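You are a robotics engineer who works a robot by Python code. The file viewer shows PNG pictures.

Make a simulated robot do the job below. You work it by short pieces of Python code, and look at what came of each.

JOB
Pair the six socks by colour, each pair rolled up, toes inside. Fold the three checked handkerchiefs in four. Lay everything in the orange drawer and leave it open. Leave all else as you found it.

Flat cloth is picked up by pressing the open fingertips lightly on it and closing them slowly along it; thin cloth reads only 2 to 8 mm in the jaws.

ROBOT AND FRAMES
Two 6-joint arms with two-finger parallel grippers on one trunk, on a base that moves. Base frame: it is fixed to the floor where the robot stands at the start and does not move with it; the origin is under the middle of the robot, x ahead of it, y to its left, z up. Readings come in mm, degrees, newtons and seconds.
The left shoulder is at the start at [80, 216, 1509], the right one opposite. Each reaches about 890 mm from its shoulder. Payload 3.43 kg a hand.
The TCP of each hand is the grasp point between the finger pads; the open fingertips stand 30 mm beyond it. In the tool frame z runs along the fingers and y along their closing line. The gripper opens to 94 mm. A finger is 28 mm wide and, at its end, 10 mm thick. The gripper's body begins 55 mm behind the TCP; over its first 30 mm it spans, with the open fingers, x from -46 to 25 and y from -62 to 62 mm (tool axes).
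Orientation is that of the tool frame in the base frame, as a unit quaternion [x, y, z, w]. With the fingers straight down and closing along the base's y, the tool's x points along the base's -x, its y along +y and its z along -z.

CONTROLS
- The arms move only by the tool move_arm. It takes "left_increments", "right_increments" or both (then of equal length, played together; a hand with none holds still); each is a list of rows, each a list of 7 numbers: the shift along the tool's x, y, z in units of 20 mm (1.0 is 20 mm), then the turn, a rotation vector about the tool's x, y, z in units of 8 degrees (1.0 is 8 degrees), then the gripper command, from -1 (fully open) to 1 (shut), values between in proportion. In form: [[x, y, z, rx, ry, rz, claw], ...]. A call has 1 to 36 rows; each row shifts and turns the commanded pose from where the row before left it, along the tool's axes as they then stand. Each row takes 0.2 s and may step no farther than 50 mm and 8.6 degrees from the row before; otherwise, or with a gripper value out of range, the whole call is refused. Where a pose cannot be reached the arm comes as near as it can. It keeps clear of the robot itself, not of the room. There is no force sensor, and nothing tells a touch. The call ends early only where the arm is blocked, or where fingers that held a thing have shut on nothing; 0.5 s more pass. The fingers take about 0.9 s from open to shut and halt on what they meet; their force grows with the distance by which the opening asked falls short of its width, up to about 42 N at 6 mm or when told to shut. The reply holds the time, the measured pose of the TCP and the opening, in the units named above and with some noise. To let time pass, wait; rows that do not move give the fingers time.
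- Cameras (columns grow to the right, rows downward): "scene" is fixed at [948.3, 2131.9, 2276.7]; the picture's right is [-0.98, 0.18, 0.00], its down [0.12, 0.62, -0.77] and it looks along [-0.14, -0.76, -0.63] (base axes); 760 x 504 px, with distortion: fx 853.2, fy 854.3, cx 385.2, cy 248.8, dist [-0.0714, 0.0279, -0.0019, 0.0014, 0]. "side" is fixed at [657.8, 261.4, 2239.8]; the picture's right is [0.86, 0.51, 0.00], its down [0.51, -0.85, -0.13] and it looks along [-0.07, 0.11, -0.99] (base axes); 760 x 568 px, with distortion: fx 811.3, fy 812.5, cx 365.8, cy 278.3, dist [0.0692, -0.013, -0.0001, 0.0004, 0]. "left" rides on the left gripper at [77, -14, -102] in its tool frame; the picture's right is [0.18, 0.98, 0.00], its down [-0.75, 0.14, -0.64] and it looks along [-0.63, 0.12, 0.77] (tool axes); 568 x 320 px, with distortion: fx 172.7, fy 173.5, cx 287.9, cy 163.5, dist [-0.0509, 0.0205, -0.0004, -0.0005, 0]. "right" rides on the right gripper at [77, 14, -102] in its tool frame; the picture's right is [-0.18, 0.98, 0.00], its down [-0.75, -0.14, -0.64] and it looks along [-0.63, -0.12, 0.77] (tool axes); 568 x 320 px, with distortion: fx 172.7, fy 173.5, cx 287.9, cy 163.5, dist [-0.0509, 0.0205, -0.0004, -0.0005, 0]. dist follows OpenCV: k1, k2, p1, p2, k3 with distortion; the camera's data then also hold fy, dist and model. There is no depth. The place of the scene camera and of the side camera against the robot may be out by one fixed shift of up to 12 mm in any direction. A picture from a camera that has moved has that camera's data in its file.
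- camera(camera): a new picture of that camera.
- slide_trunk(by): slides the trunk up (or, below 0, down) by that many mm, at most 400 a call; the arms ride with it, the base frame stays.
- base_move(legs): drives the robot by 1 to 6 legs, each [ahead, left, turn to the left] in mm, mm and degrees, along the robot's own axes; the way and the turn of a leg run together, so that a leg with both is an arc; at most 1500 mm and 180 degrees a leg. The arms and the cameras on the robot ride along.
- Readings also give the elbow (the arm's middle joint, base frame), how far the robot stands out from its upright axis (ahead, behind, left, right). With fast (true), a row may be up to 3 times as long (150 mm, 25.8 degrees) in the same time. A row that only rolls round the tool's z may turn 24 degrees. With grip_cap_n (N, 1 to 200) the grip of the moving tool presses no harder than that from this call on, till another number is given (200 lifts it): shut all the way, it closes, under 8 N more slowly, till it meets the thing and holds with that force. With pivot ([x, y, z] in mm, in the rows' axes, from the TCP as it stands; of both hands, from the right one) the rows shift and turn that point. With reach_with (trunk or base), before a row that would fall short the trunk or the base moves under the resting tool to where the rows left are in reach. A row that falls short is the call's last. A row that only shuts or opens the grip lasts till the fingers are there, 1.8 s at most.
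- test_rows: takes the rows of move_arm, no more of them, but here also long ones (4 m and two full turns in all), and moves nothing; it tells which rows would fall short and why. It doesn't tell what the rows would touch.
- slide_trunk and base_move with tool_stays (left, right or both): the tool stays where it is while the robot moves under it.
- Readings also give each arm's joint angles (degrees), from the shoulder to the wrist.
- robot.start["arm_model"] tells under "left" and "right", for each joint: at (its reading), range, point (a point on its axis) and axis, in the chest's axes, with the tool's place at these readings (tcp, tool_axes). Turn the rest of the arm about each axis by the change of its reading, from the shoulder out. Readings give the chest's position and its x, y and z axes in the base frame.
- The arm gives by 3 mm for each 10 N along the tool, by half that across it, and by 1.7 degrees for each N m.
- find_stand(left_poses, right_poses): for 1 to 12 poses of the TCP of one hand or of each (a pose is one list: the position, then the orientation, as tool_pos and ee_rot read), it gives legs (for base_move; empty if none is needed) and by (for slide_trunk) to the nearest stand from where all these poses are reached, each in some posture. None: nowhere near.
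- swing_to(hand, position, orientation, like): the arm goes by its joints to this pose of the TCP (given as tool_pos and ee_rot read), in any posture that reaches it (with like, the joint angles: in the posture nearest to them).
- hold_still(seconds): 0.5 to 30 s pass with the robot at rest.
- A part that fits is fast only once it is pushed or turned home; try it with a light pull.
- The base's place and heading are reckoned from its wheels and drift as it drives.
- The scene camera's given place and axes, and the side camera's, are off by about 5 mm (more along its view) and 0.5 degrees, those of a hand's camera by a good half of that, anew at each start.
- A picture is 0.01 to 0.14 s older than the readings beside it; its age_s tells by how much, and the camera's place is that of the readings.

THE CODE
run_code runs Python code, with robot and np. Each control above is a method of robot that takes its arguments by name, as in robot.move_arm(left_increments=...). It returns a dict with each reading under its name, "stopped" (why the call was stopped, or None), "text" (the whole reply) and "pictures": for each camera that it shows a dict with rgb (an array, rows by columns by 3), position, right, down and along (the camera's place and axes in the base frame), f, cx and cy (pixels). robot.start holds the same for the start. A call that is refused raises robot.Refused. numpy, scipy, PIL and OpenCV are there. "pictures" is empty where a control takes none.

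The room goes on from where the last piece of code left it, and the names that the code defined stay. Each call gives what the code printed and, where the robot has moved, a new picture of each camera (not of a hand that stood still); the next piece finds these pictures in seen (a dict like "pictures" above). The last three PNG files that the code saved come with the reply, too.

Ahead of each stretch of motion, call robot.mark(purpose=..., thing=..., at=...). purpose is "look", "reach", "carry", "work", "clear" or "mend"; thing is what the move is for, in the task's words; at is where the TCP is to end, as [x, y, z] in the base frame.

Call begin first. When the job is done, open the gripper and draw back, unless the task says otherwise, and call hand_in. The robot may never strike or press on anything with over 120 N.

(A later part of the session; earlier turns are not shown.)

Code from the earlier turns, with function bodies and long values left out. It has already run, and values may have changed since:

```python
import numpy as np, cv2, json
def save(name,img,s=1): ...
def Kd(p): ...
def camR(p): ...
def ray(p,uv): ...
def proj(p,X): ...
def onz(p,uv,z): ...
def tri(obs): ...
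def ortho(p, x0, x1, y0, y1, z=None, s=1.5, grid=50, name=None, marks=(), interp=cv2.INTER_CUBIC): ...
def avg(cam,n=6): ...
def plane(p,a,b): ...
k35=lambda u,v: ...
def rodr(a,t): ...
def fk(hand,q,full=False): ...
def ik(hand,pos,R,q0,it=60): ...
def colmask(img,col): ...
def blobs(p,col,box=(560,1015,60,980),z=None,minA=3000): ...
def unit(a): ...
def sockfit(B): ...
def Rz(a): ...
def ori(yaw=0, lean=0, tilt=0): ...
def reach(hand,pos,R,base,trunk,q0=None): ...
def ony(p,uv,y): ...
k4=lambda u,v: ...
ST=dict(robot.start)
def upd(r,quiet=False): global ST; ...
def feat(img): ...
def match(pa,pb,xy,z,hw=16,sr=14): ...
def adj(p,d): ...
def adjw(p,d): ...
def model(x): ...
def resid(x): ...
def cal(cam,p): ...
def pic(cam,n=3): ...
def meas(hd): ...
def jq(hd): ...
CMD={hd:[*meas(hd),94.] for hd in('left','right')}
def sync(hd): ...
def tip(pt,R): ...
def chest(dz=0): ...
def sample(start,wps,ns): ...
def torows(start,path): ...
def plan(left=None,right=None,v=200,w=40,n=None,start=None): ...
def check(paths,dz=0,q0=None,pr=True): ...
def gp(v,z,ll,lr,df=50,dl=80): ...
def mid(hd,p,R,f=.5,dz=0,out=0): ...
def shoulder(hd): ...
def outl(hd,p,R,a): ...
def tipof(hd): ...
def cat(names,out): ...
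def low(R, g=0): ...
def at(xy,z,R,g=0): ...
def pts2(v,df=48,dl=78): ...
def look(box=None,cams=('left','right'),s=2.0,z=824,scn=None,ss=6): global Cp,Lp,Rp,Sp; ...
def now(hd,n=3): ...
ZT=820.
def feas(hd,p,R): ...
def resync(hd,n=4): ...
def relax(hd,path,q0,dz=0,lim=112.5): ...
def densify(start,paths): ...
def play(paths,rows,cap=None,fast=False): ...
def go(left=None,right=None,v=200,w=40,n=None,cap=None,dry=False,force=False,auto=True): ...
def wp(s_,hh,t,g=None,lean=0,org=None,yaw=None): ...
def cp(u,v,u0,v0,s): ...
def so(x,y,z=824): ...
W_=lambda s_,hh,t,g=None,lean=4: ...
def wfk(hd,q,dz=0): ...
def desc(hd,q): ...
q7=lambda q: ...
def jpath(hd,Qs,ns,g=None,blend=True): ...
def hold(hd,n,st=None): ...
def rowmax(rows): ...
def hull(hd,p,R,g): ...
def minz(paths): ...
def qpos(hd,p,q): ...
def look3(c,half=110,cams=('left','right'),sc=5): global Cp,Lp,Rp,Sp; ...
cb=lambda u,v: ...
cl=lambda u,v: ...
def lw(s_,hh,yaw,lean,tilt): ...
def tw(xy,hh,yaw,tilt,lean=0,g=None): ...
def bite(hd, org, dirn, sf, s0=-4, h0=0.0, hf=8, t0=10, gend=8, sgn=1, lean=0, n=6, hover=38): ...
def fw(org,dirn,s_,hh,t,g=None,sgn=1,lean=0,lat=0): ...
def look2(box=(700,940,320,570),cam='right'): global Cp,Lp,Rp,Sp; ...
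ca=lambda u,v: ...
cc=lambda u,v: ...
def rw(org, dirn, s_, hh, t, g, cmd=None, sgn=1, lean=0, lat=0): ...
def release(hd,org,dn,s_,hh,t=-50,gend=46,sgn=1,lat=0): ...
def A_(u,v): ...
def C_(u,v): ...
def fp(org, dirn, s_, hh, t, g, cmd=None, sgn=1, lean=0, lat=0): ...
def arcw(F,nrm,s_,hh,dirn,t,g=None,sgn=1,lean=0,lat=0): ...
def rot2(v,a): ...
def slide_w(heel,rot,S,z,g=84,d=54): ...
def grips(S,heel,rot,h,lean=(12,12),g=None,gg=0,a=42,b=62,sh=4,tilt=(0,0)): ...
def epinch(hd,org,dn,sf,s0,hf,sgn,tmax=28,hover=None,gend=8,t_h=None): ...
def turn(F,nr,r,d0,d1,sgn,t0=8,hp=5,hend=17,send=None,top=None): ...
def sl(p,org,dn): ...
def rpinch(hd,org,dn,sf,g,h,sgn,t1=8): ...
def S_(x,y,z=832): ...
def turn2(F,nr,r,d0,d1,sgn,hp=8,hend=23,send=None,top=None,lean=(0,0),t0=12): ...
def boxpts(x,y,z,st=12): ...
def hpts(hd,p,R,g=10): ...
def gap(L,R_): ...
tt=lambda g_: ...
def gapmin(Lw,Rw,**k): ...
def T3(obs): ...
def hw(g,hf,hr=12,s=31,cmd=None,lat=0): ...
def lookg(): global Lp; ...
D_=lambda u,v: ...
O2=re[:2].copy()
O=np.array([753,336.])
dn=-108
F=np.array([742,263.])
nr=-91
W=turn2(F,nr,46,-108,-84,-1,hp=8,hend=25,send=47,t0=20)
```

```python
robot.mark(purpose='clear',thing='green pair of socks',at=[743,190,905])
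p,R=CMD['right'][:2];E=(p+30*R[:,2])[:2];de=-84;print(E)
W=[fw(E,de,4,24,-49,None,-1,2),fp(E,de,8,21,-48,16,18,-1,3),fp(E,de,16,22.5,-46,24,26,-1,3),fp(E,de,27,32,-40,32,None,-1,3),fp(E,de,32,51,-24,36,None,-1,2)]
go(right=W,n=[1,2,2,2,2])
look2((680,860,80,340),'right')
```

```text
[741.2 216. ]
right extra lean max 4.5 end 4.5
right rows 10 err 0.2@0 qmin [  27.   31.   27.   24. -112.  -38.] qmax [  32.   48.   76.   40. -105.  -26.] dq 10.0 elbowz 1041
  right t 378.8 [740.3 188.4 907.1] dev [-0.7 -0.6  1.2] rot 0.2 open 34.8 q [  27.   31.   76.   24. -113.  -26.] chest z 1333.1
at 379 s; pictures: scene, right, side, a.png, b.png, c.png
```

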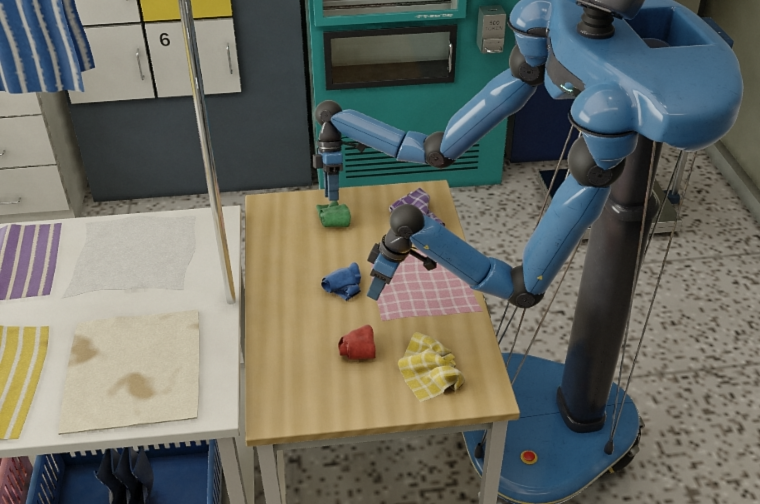

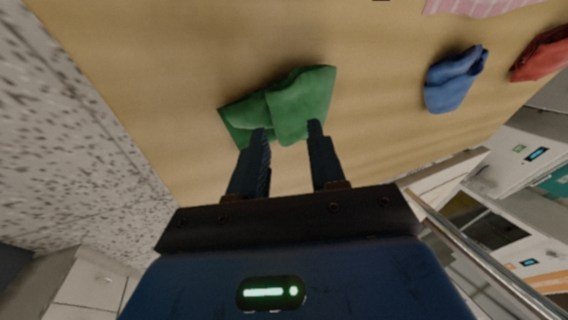

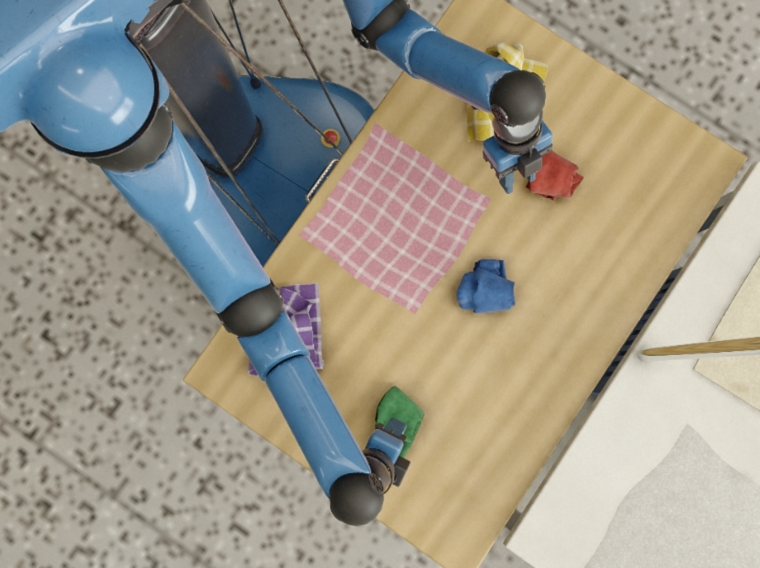

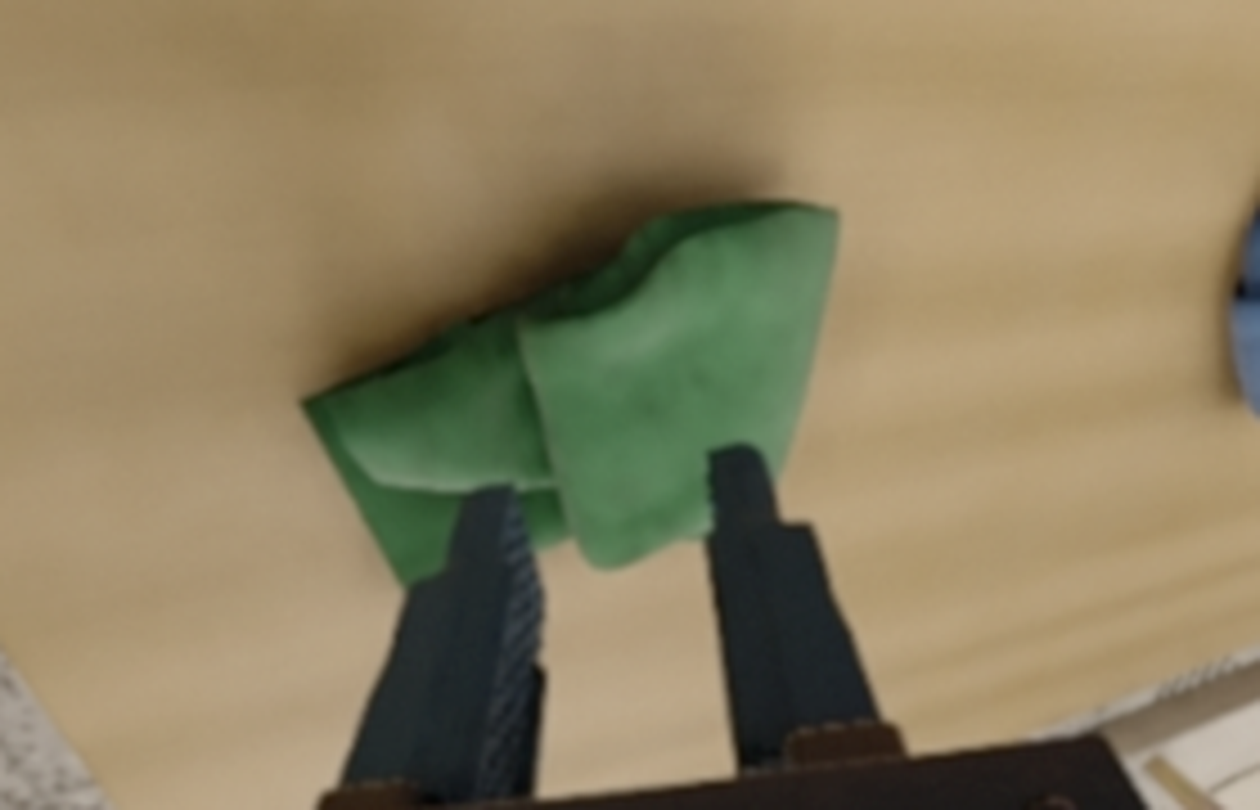

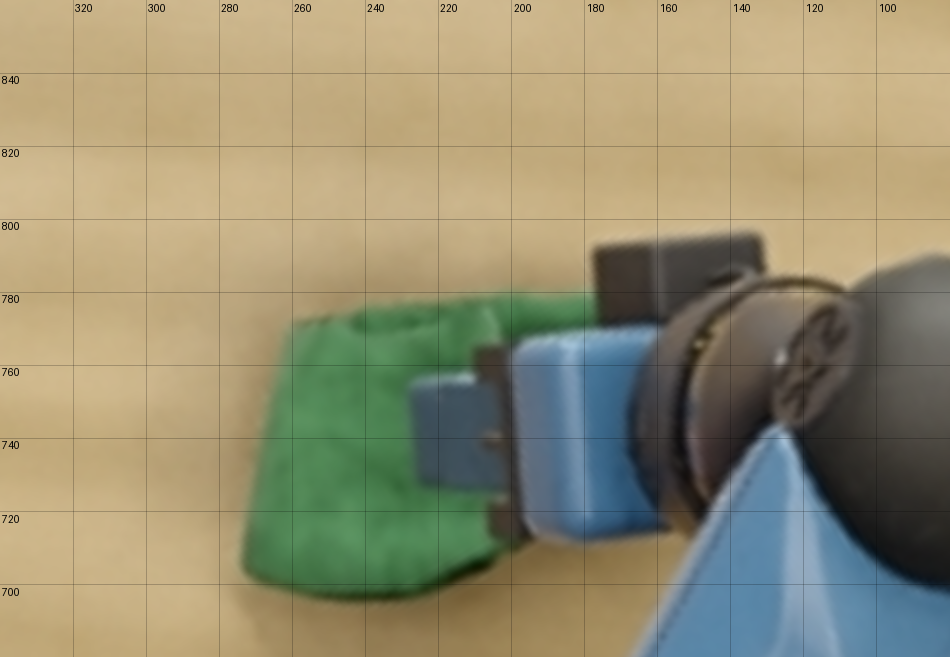

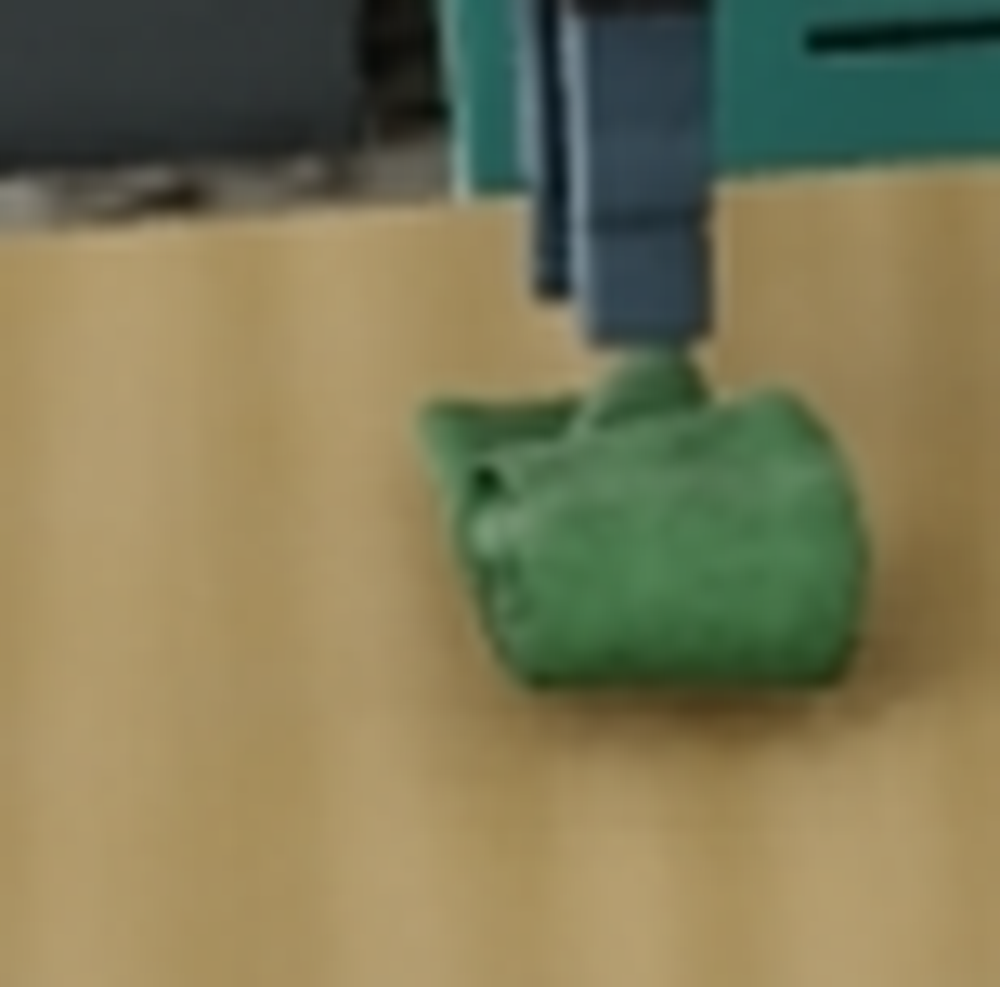

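```python
robot.mark(purpose='reach',thing='green pair of socks',at=[738,255,859])
O=np.array([740,266.]);dn=-95
go(right=[fp(O,dn,55,56,-5,38,sgn=-1),fp(O,dn,30,48,10,39,sgn=-1)],n=[3,2])
epinch('right',O,dn,30,-9,12,-1)
F=np.array([742,201.]);nr=-84
W=turn2(F,nr,40,-95,-80,-1,hp=11,hend=25,send=43,t0=20)
go(right=W,n=[2,2,3,3,2],dry=True)
look2((680,860,80,340),'right')
```

```text
right extra lean max 3.0 end 0.0
right rows 5 err 0.0@1 qmin [   6.   24.   80.  -11. -112.  -22.] qmax [  24.   29.   90.   18. -110.   -6.] dq 8.0 elbowz 1016
  right t 380.4 [738.8 259.9 895. ] dev [-0.7 -0.5  0.8] rot 0.4 open 37.8 q [   6.   24.   88.  -11. -111.   -6.] chest z 1333.1
right rows 3 err 0.2@2 qmin [   4.   22.   82.  -16. -109.   -6.] qmax [   5.   23.   86.  -12. -104.   -4.] dq 3.0 elbowz 1012
  right t 381.3 [738.4 262.9 858.8] dev [-1.3  0.3  2.9] rot 0.6 open 37.8 q [   4.   22.   82.  -16. -104.   -4.] chest z 1333.2
right rows 7 err 0.3@0 qmin [  -0.   22.   79.  -29. -103.   -4.] qmax [   3.   22.   81.  -18. -102.   -2.] dq 3.0 elbowz 1012
  right t 383.2 [738.3 254.9 858.4] dev [-0.6  1.2  1.8] rot 0.3 open 7.9 q [  -0.   22.   80.  -29. -102.   -2.] chest z 1333.1
right extra lean max 12.0 end 12.0
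right rows 13 err 0.1@11 qmin [   3.   22.   20.  -22. -112.  -53.] qmax [ 35.  53.  85.  34. -99.  -5.] dq 17.0 elbowz 1012
at 387 s; pictures: scene, right, side, a.png, b.png, c.png
```

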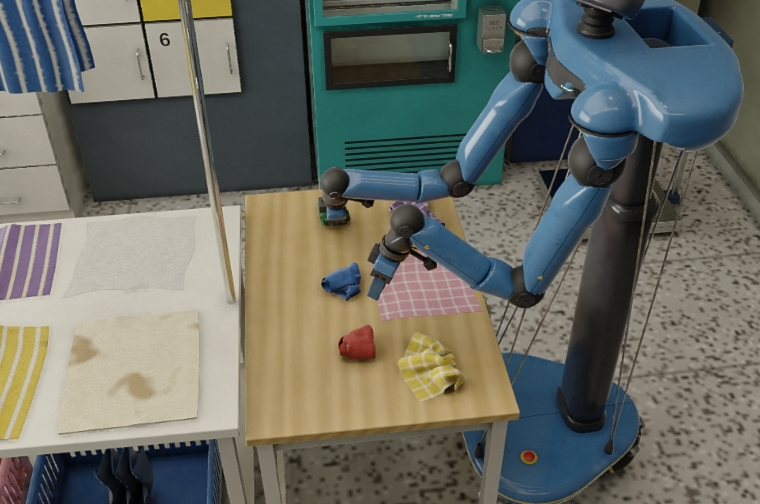

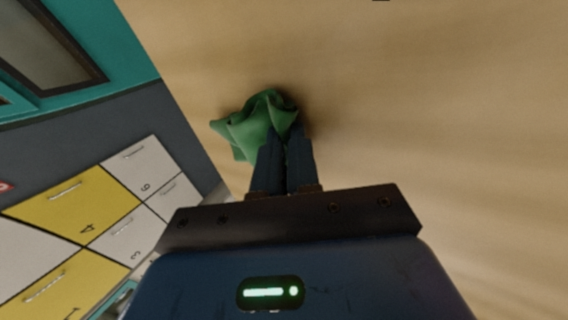

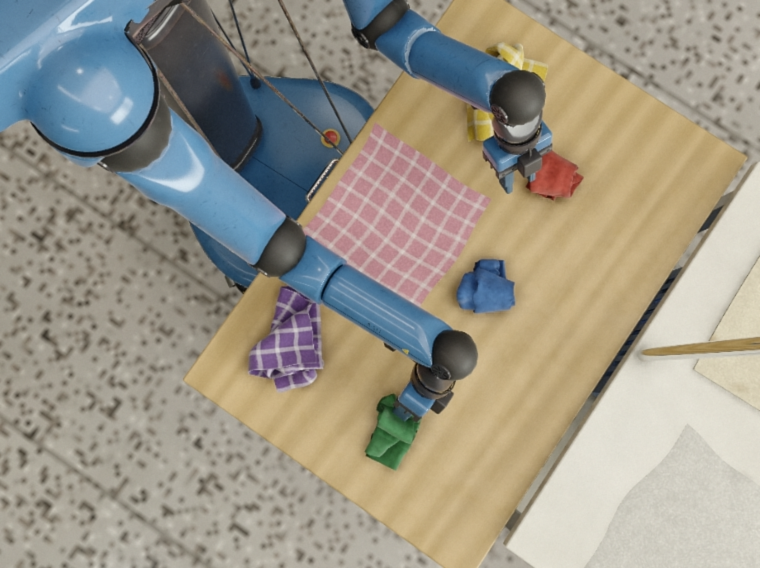

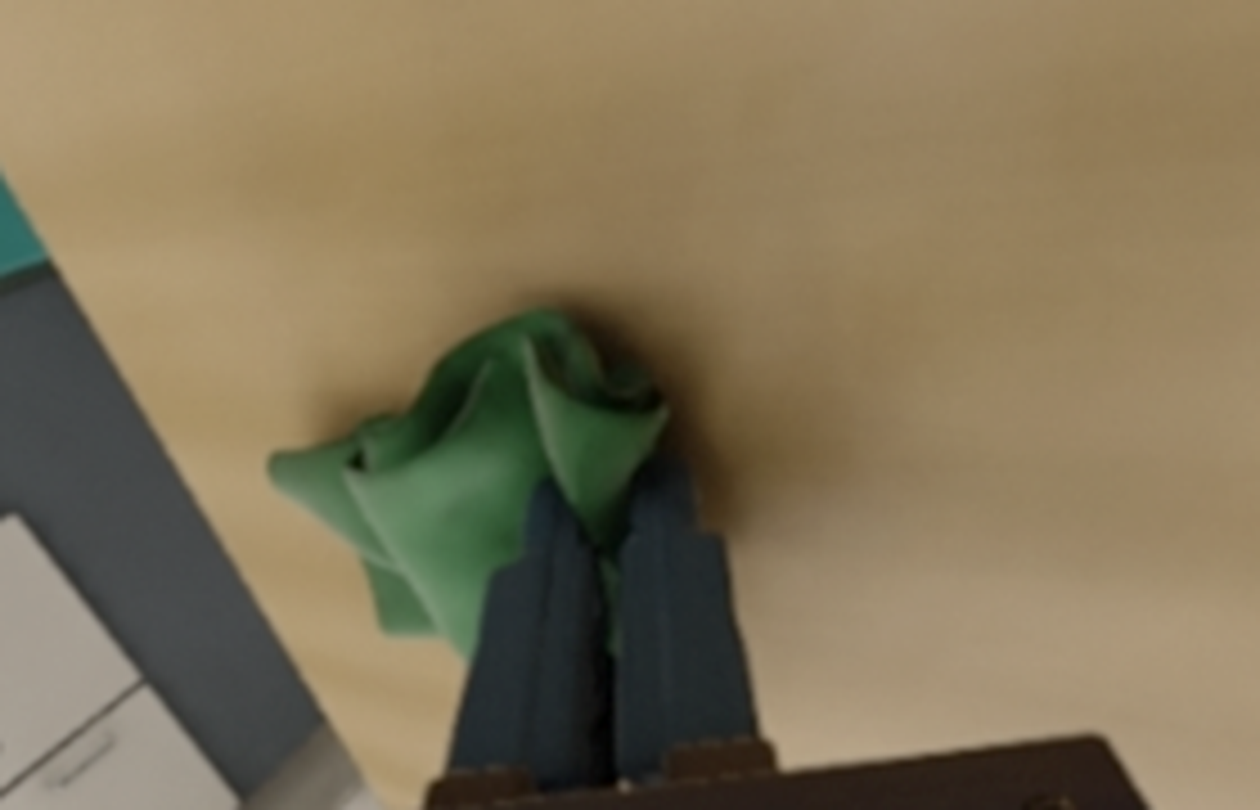

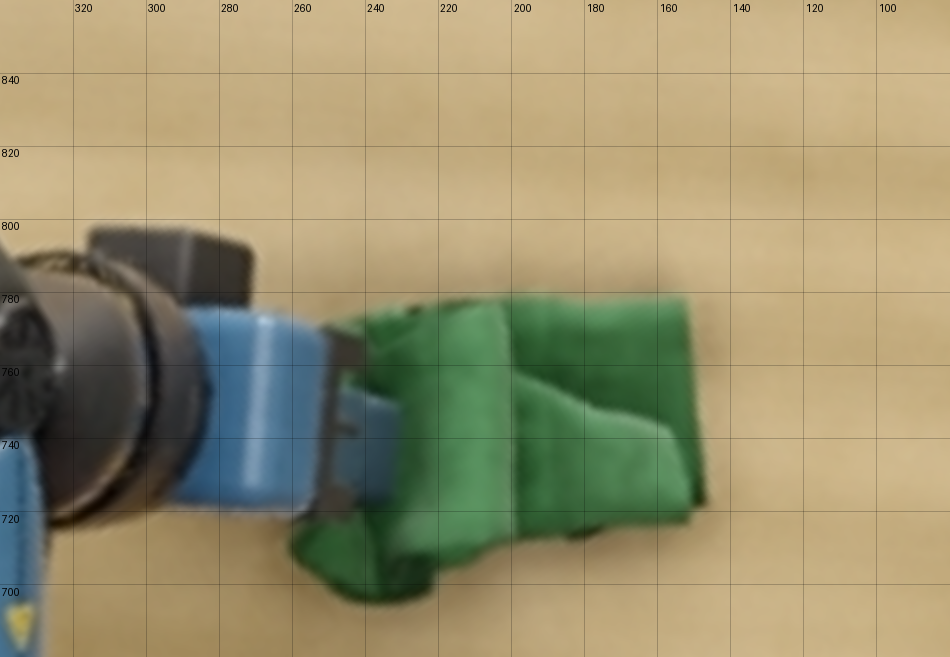

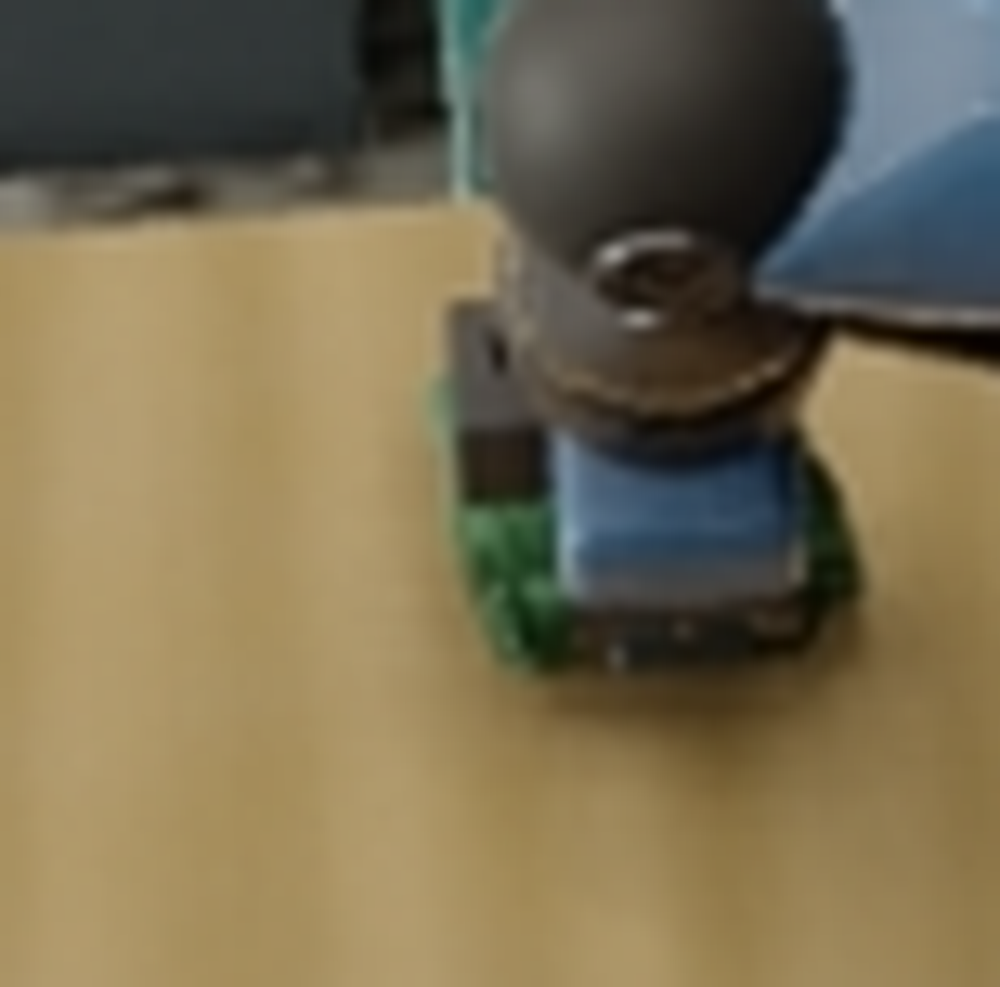

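```python
robot.mark(purpose='work',thing='green pair of socks',at=[738,137,865])
F=np.array([740.5,200.]);nr=-86
W=turn2(F,nr,41,-95,-85,-1,hp=11,hend=26,send=44,t0=20,lean=(0,12))
go(right=W,n=[2,2,3,3,2])
look2((680,860,60,320),'right')
```

```text
right rows 13 err 0.1@11 qmin [   3.   22.   29.  -22. -109.  -41.] qmax [  39.   47.   88.   42. -101.   -5.] dq 18.0 elbowz 1011
  right t 390.6 [738.2 133.3 867.3] dev [-1.1 -0.5  1.7] rot 0.4 open 7.2 q [  39.   46.   31.   43. -102.  -40.] chest z 1333.1
at 391 s; pictures: scene, right, side, a.png, b.png, c.png
```

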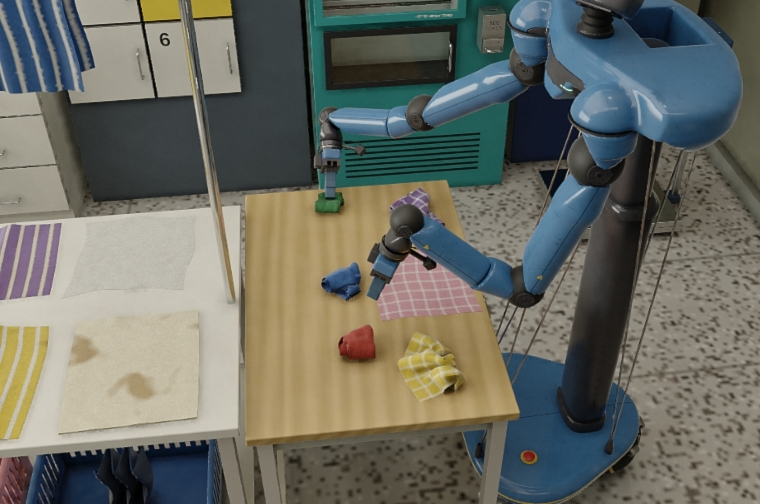

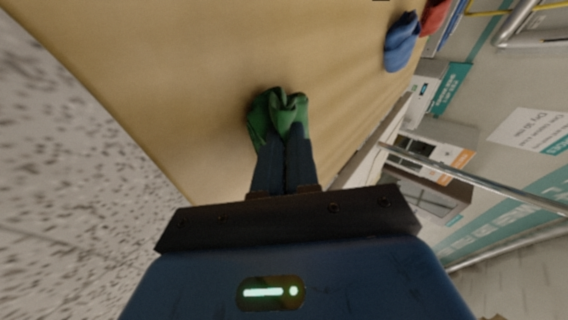

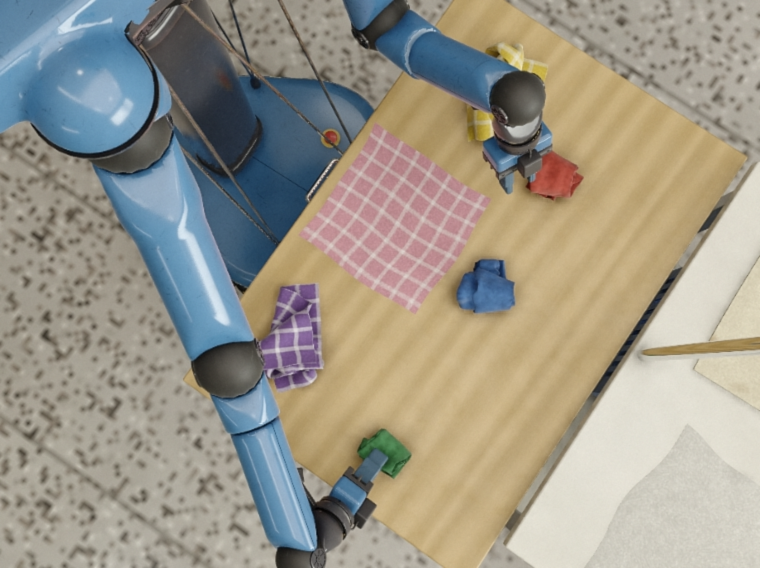

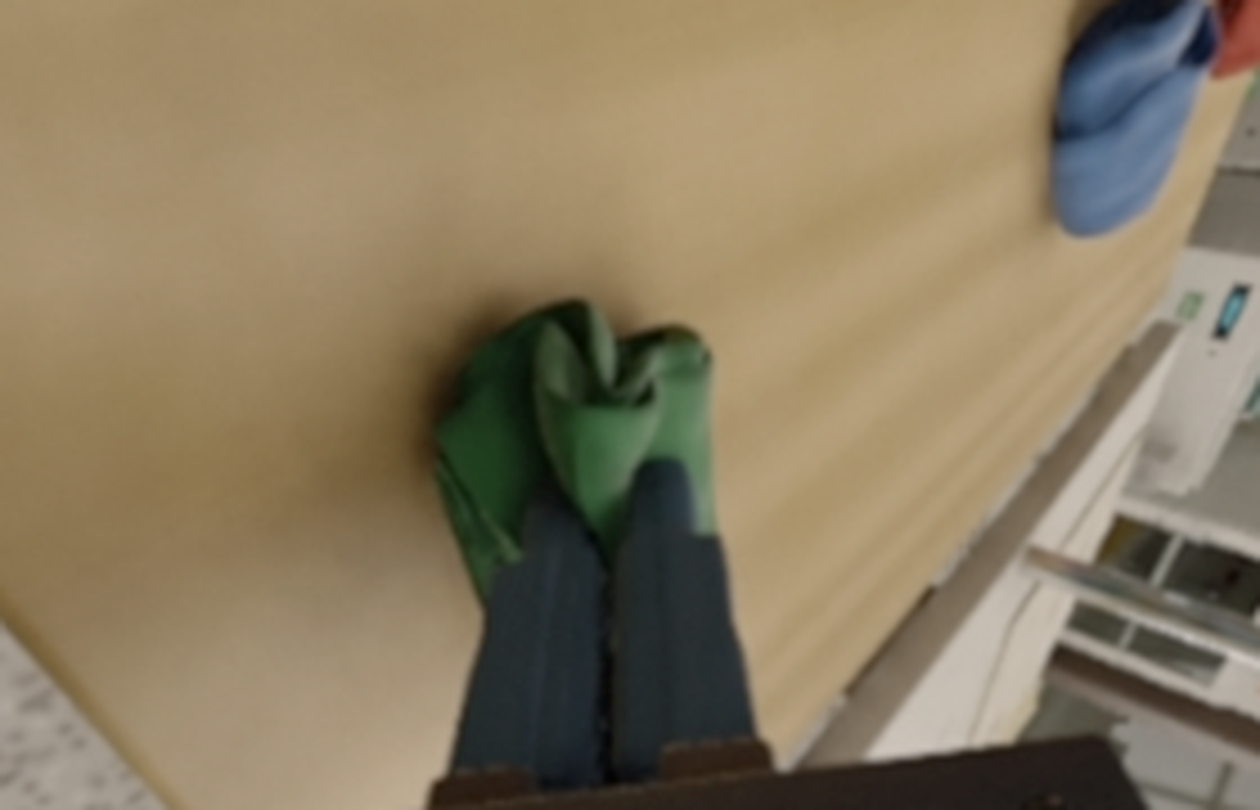

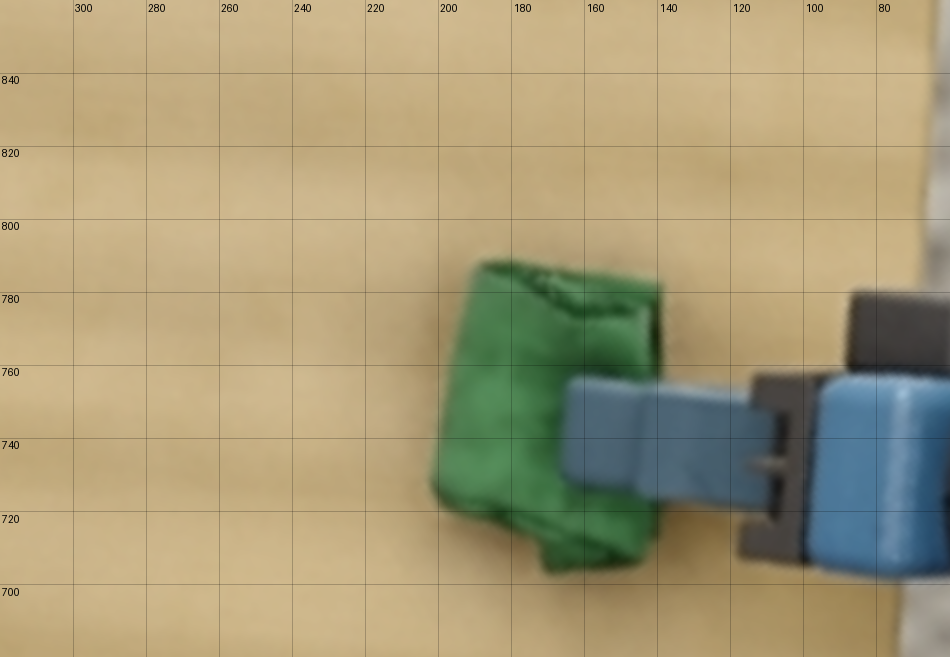

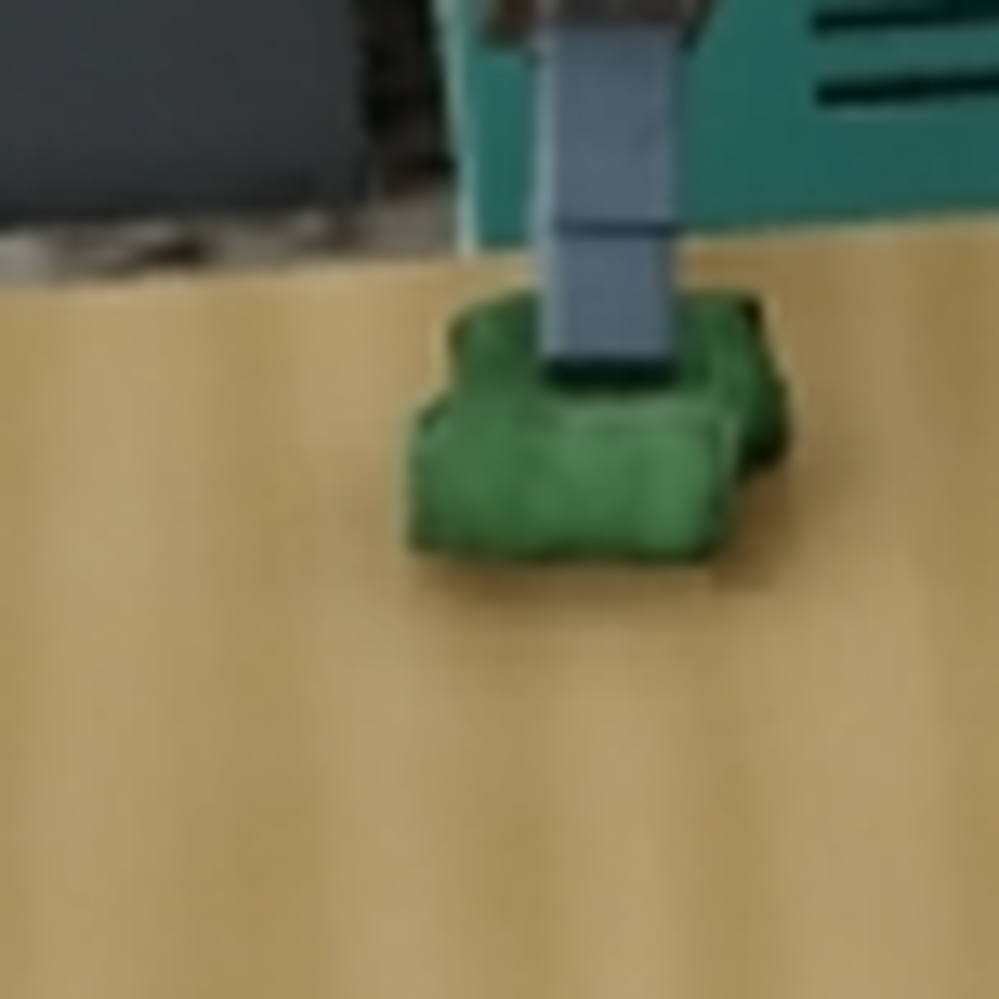

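```python
robot.mark(purpose='clear',thing='green pair of socks',at=[715,135,935])
p,R=CMD['right'][:2];E=(p+30*R[:,2])[:2];de=-88;print(E)
W=[fw(E,de,3,24.5,-48,None,-1,13),fp(E,de,7,21,-47,16,18,-1,13),fp(E,de,15,22,-45,24,26,-1,13),fp(E,de,26,32,-38,32,None,-1,12),fp(E,de,33,58,-20,34,None,-1,12,lat=-5),fp(E,de,30,95,-4,34,None,-1,14,lat=-25)]
go(right=W,n=[1,2,2,2,2,2])
look2((680,860,60,320),'right')
```

```text
[743.6 156.1]
right rows 13 err 0.1@2 qmin [  29.   23.   37.   11. -111.  -36.] qmax [  40.   43.   98.   44. -102.  -26.] dq 9.0 elbowz 1014
  right t 393.7 [710.8 140.  946.9] dev [-1.1  0.1  1.7] rot 0.3 open 35.2 q [  29.   23.   98.   11. -111.  -26.] chest z 1333.1
at 394 s; pictures: scene, right, side, a.png, b.png, c.png
```

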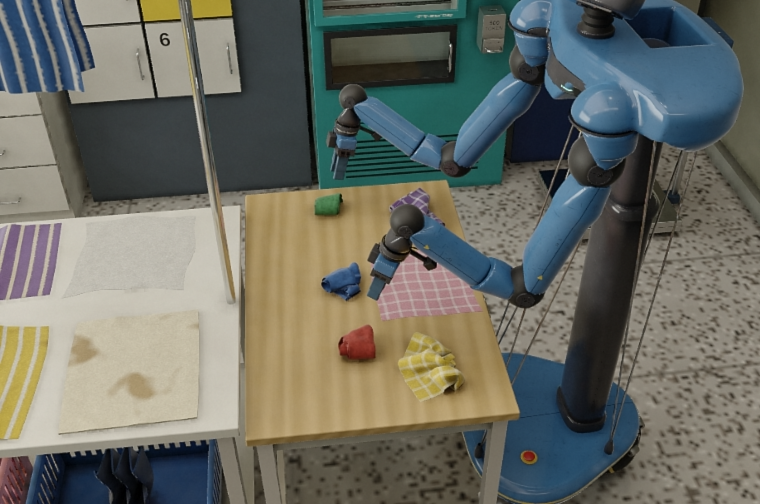

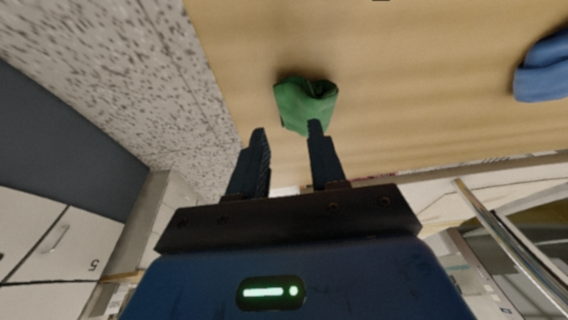

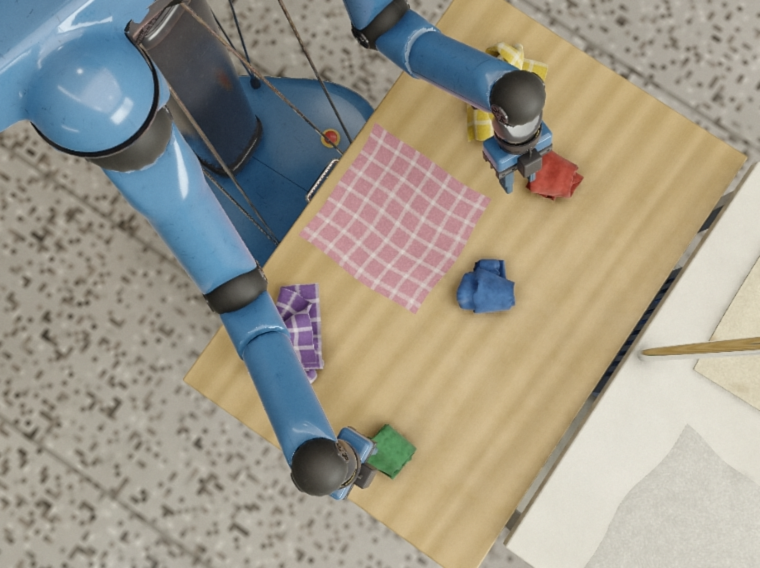

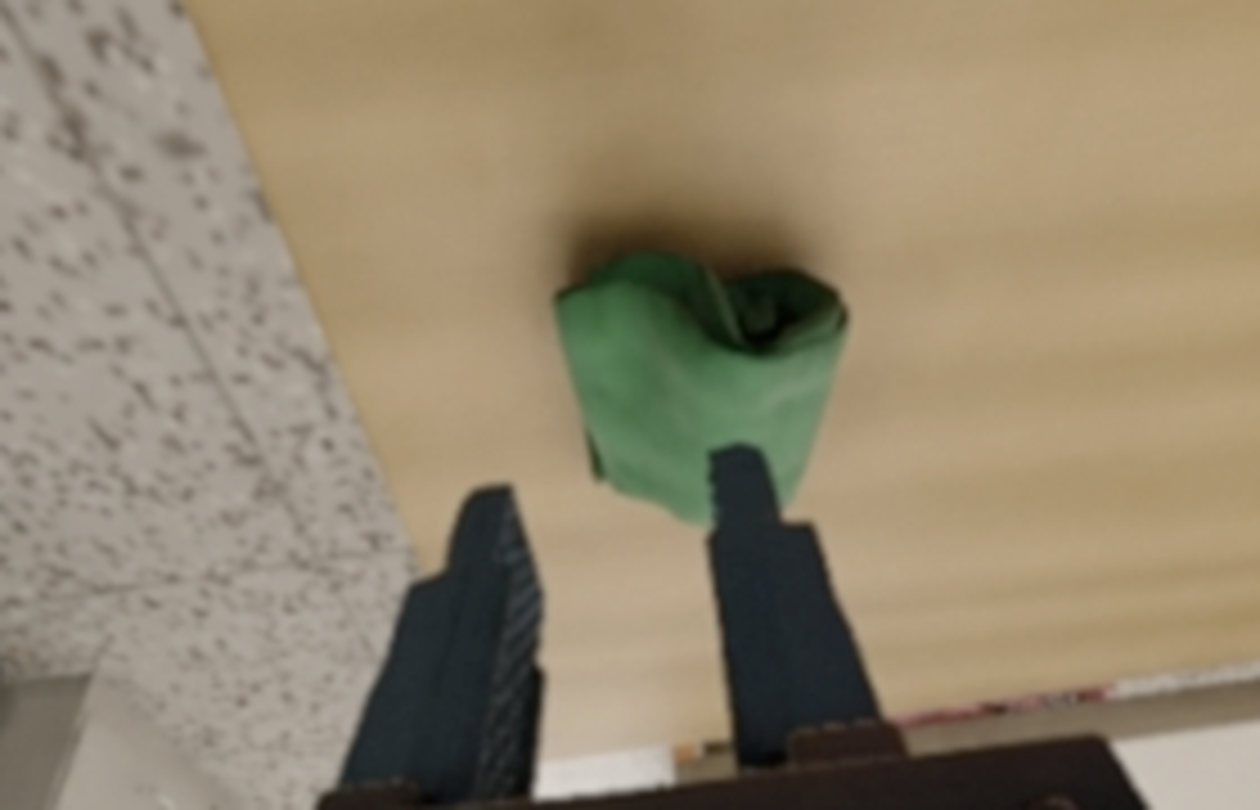

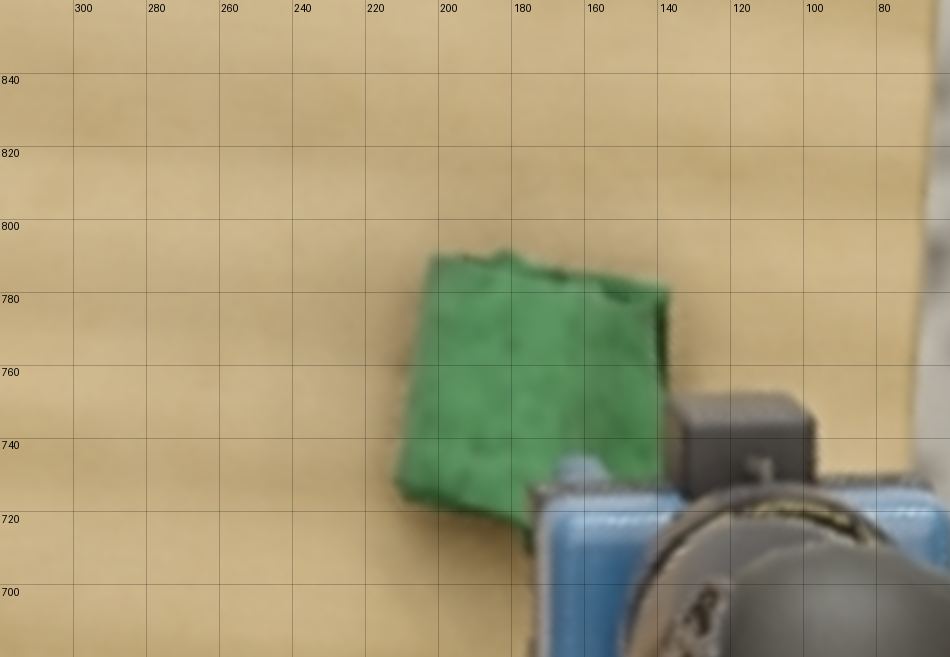

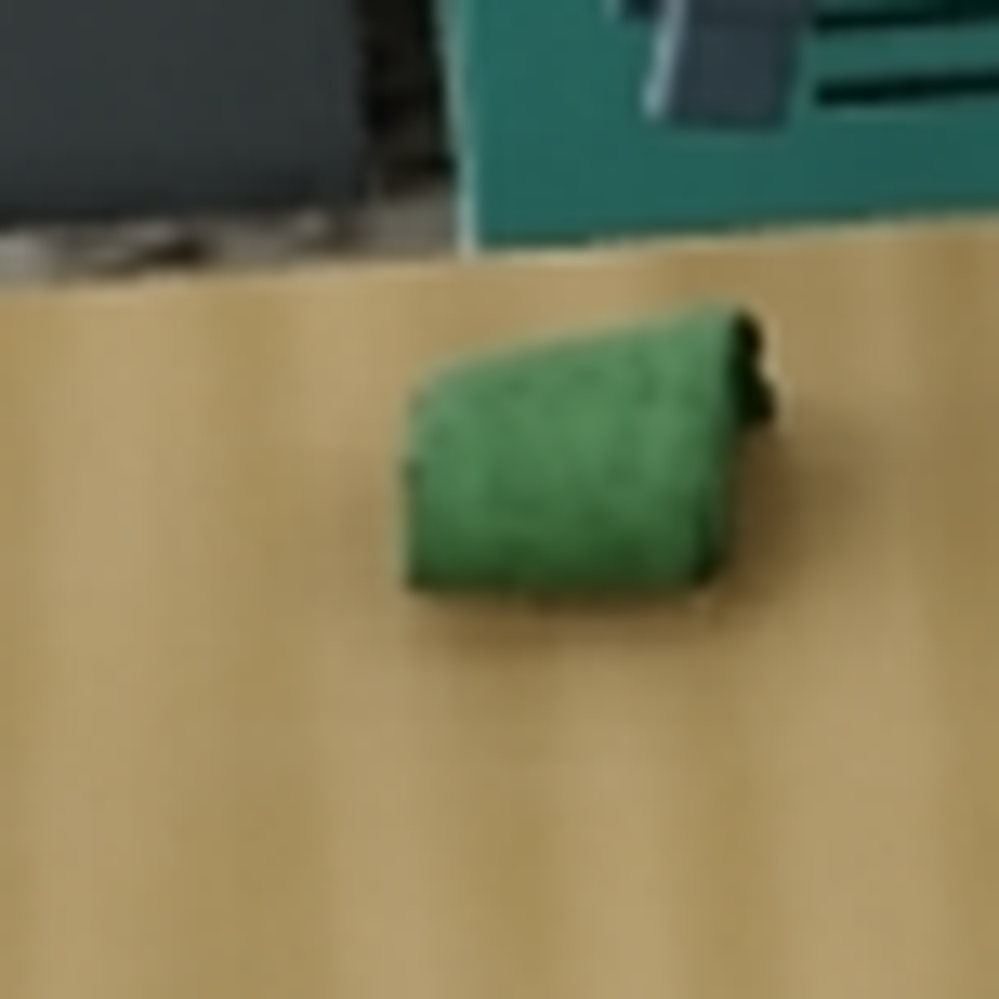

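```python
o,Rb=chest()
print(ST.keys())
for dz in (-45,0,40,80,120,175):
    out=[]
    for h,lean in ((0,0),(0,15),(0,30),(130,0),(130,15),(130,30),(280,15),(280,35),(280,55)):
        ok=[];q=None
        for d in range(120,860,20):
            R=ori(0,lean);sh=shoulder('left');p=tip([sh[0]+d,sh[1],ZT+h],R)
            qq,e=ik('left',Rb.T@(p-o-[0,0,dz]),Rb.T@R,[0,20,90,0,-100,0],it=60)
            if e<1 and abs(qq[4])<113 and qq[2]>12:ok.append(d)
        out.append((h,lean,(min(ok),max(ok)) if ok else None))
    print(dz,o[2]+dz,out)
```

```text
dict_keys(['stopped', 'text', 'clock', 'left_tool_pos', 'left_ee_rot', 'left_opening', 'left_joint angles', 'left_elbow', 'right_tool_pos', 'right_ee_rot', 'right_opening', 'right_joint angles', 'right_elbow', 'trunk travel left (down, up)', 'robot x, y, heading', 'stands out', 'chest position', 'chest axes', 'pictures', 'arm_model', "left joints allow a turn about the tool's z of", "right joints allow a turn about the tool's z of"])
-45 1288.1 [(0, 0, (480, 640)), (0, 15, (180, 700)), (0, 30, (160, 740)), (130, 0, (620, 660)), (130, 15, (580, 720)), (130, 30, (360, 780)), (280, 15, (680, 740)), (280, 35, (620, 800)), (280, 55, (460, 840))]
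0 1333.1 [(0, 0, (120, 620)), (0, 15, (120, 680)), (0, 30, (120, 720)), (130, 0, (600, 660)), (130, 15, (520, 720)), (130, 30, (320, 760)), (280, 15, (660, 740)), (280, 35, (560, 800)), (280, 55, (460, 840))]
40 1373.1 [(0, 0, (120, 600)), (0, 15, (120, 660)), (0, 30, (120, 700)), (130, 0, (560, 640)), (130, 15, (260, 700)), (130, 30, (280, 760)), (280, 15, (640, 740)), (280, 35, (500, 800)), (280, 55, (440, 840))]
80 1413.1 [(0, 0, (120, 580)), (0, 15, (120, 620)), (0, 30, (120, 680)), (130, 0, (500, 640)), (130, 15, (200, 700)), (130, 30, (180, 740)), (280, 15, (600, 720)), (280, 35, (380, 800)), (280, 55, (400, 840))]
120 1453.1 [(0, 0, (120, 540)), (0, 15, (120, 600)), (0, 30, (120, 640)), (130, 0, (120, 620)), (130, 15, (120, 680)), (130, 30, (120, 720)), (280, 15, (560, 720)), (280, 35, (360, 780)), (280, 55, (360, 840))]
175 1508.1 [(0, 0, (120, 500)), (0, 15, (120, 560)), (0, 30, (120, 600)), (130, 0, (120, 600)), (130, 15, (120, 640)), (130, 30, (120, 700)), (280, 15, (460, 720)), (280, 35, (300, 780)), (280, 55, (200, 800))]
at 394 s; pictures: none, as the robot has not moved
```

```python
P0=cal('side',robot.start['pictures']['side']);C0=cal('scene',robot.start['pictures']['scene'])
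ortho(P0,510,700,690,950,z=840,s=4.5,grid=20,name='a.png')
ortho(P0,410,610,130,390,z=840,s=4.5,grid=20,name='b.png')
Cp=pic('scene',8)
im1=Cp['rgb'][325:410,390:475];im2=C0['rgb'][175:260,378:463]
save('c.png',np.hstack([im1,im2]),8)
```

```text
at 394 s; pictures: a.png, b.png, c.png
```

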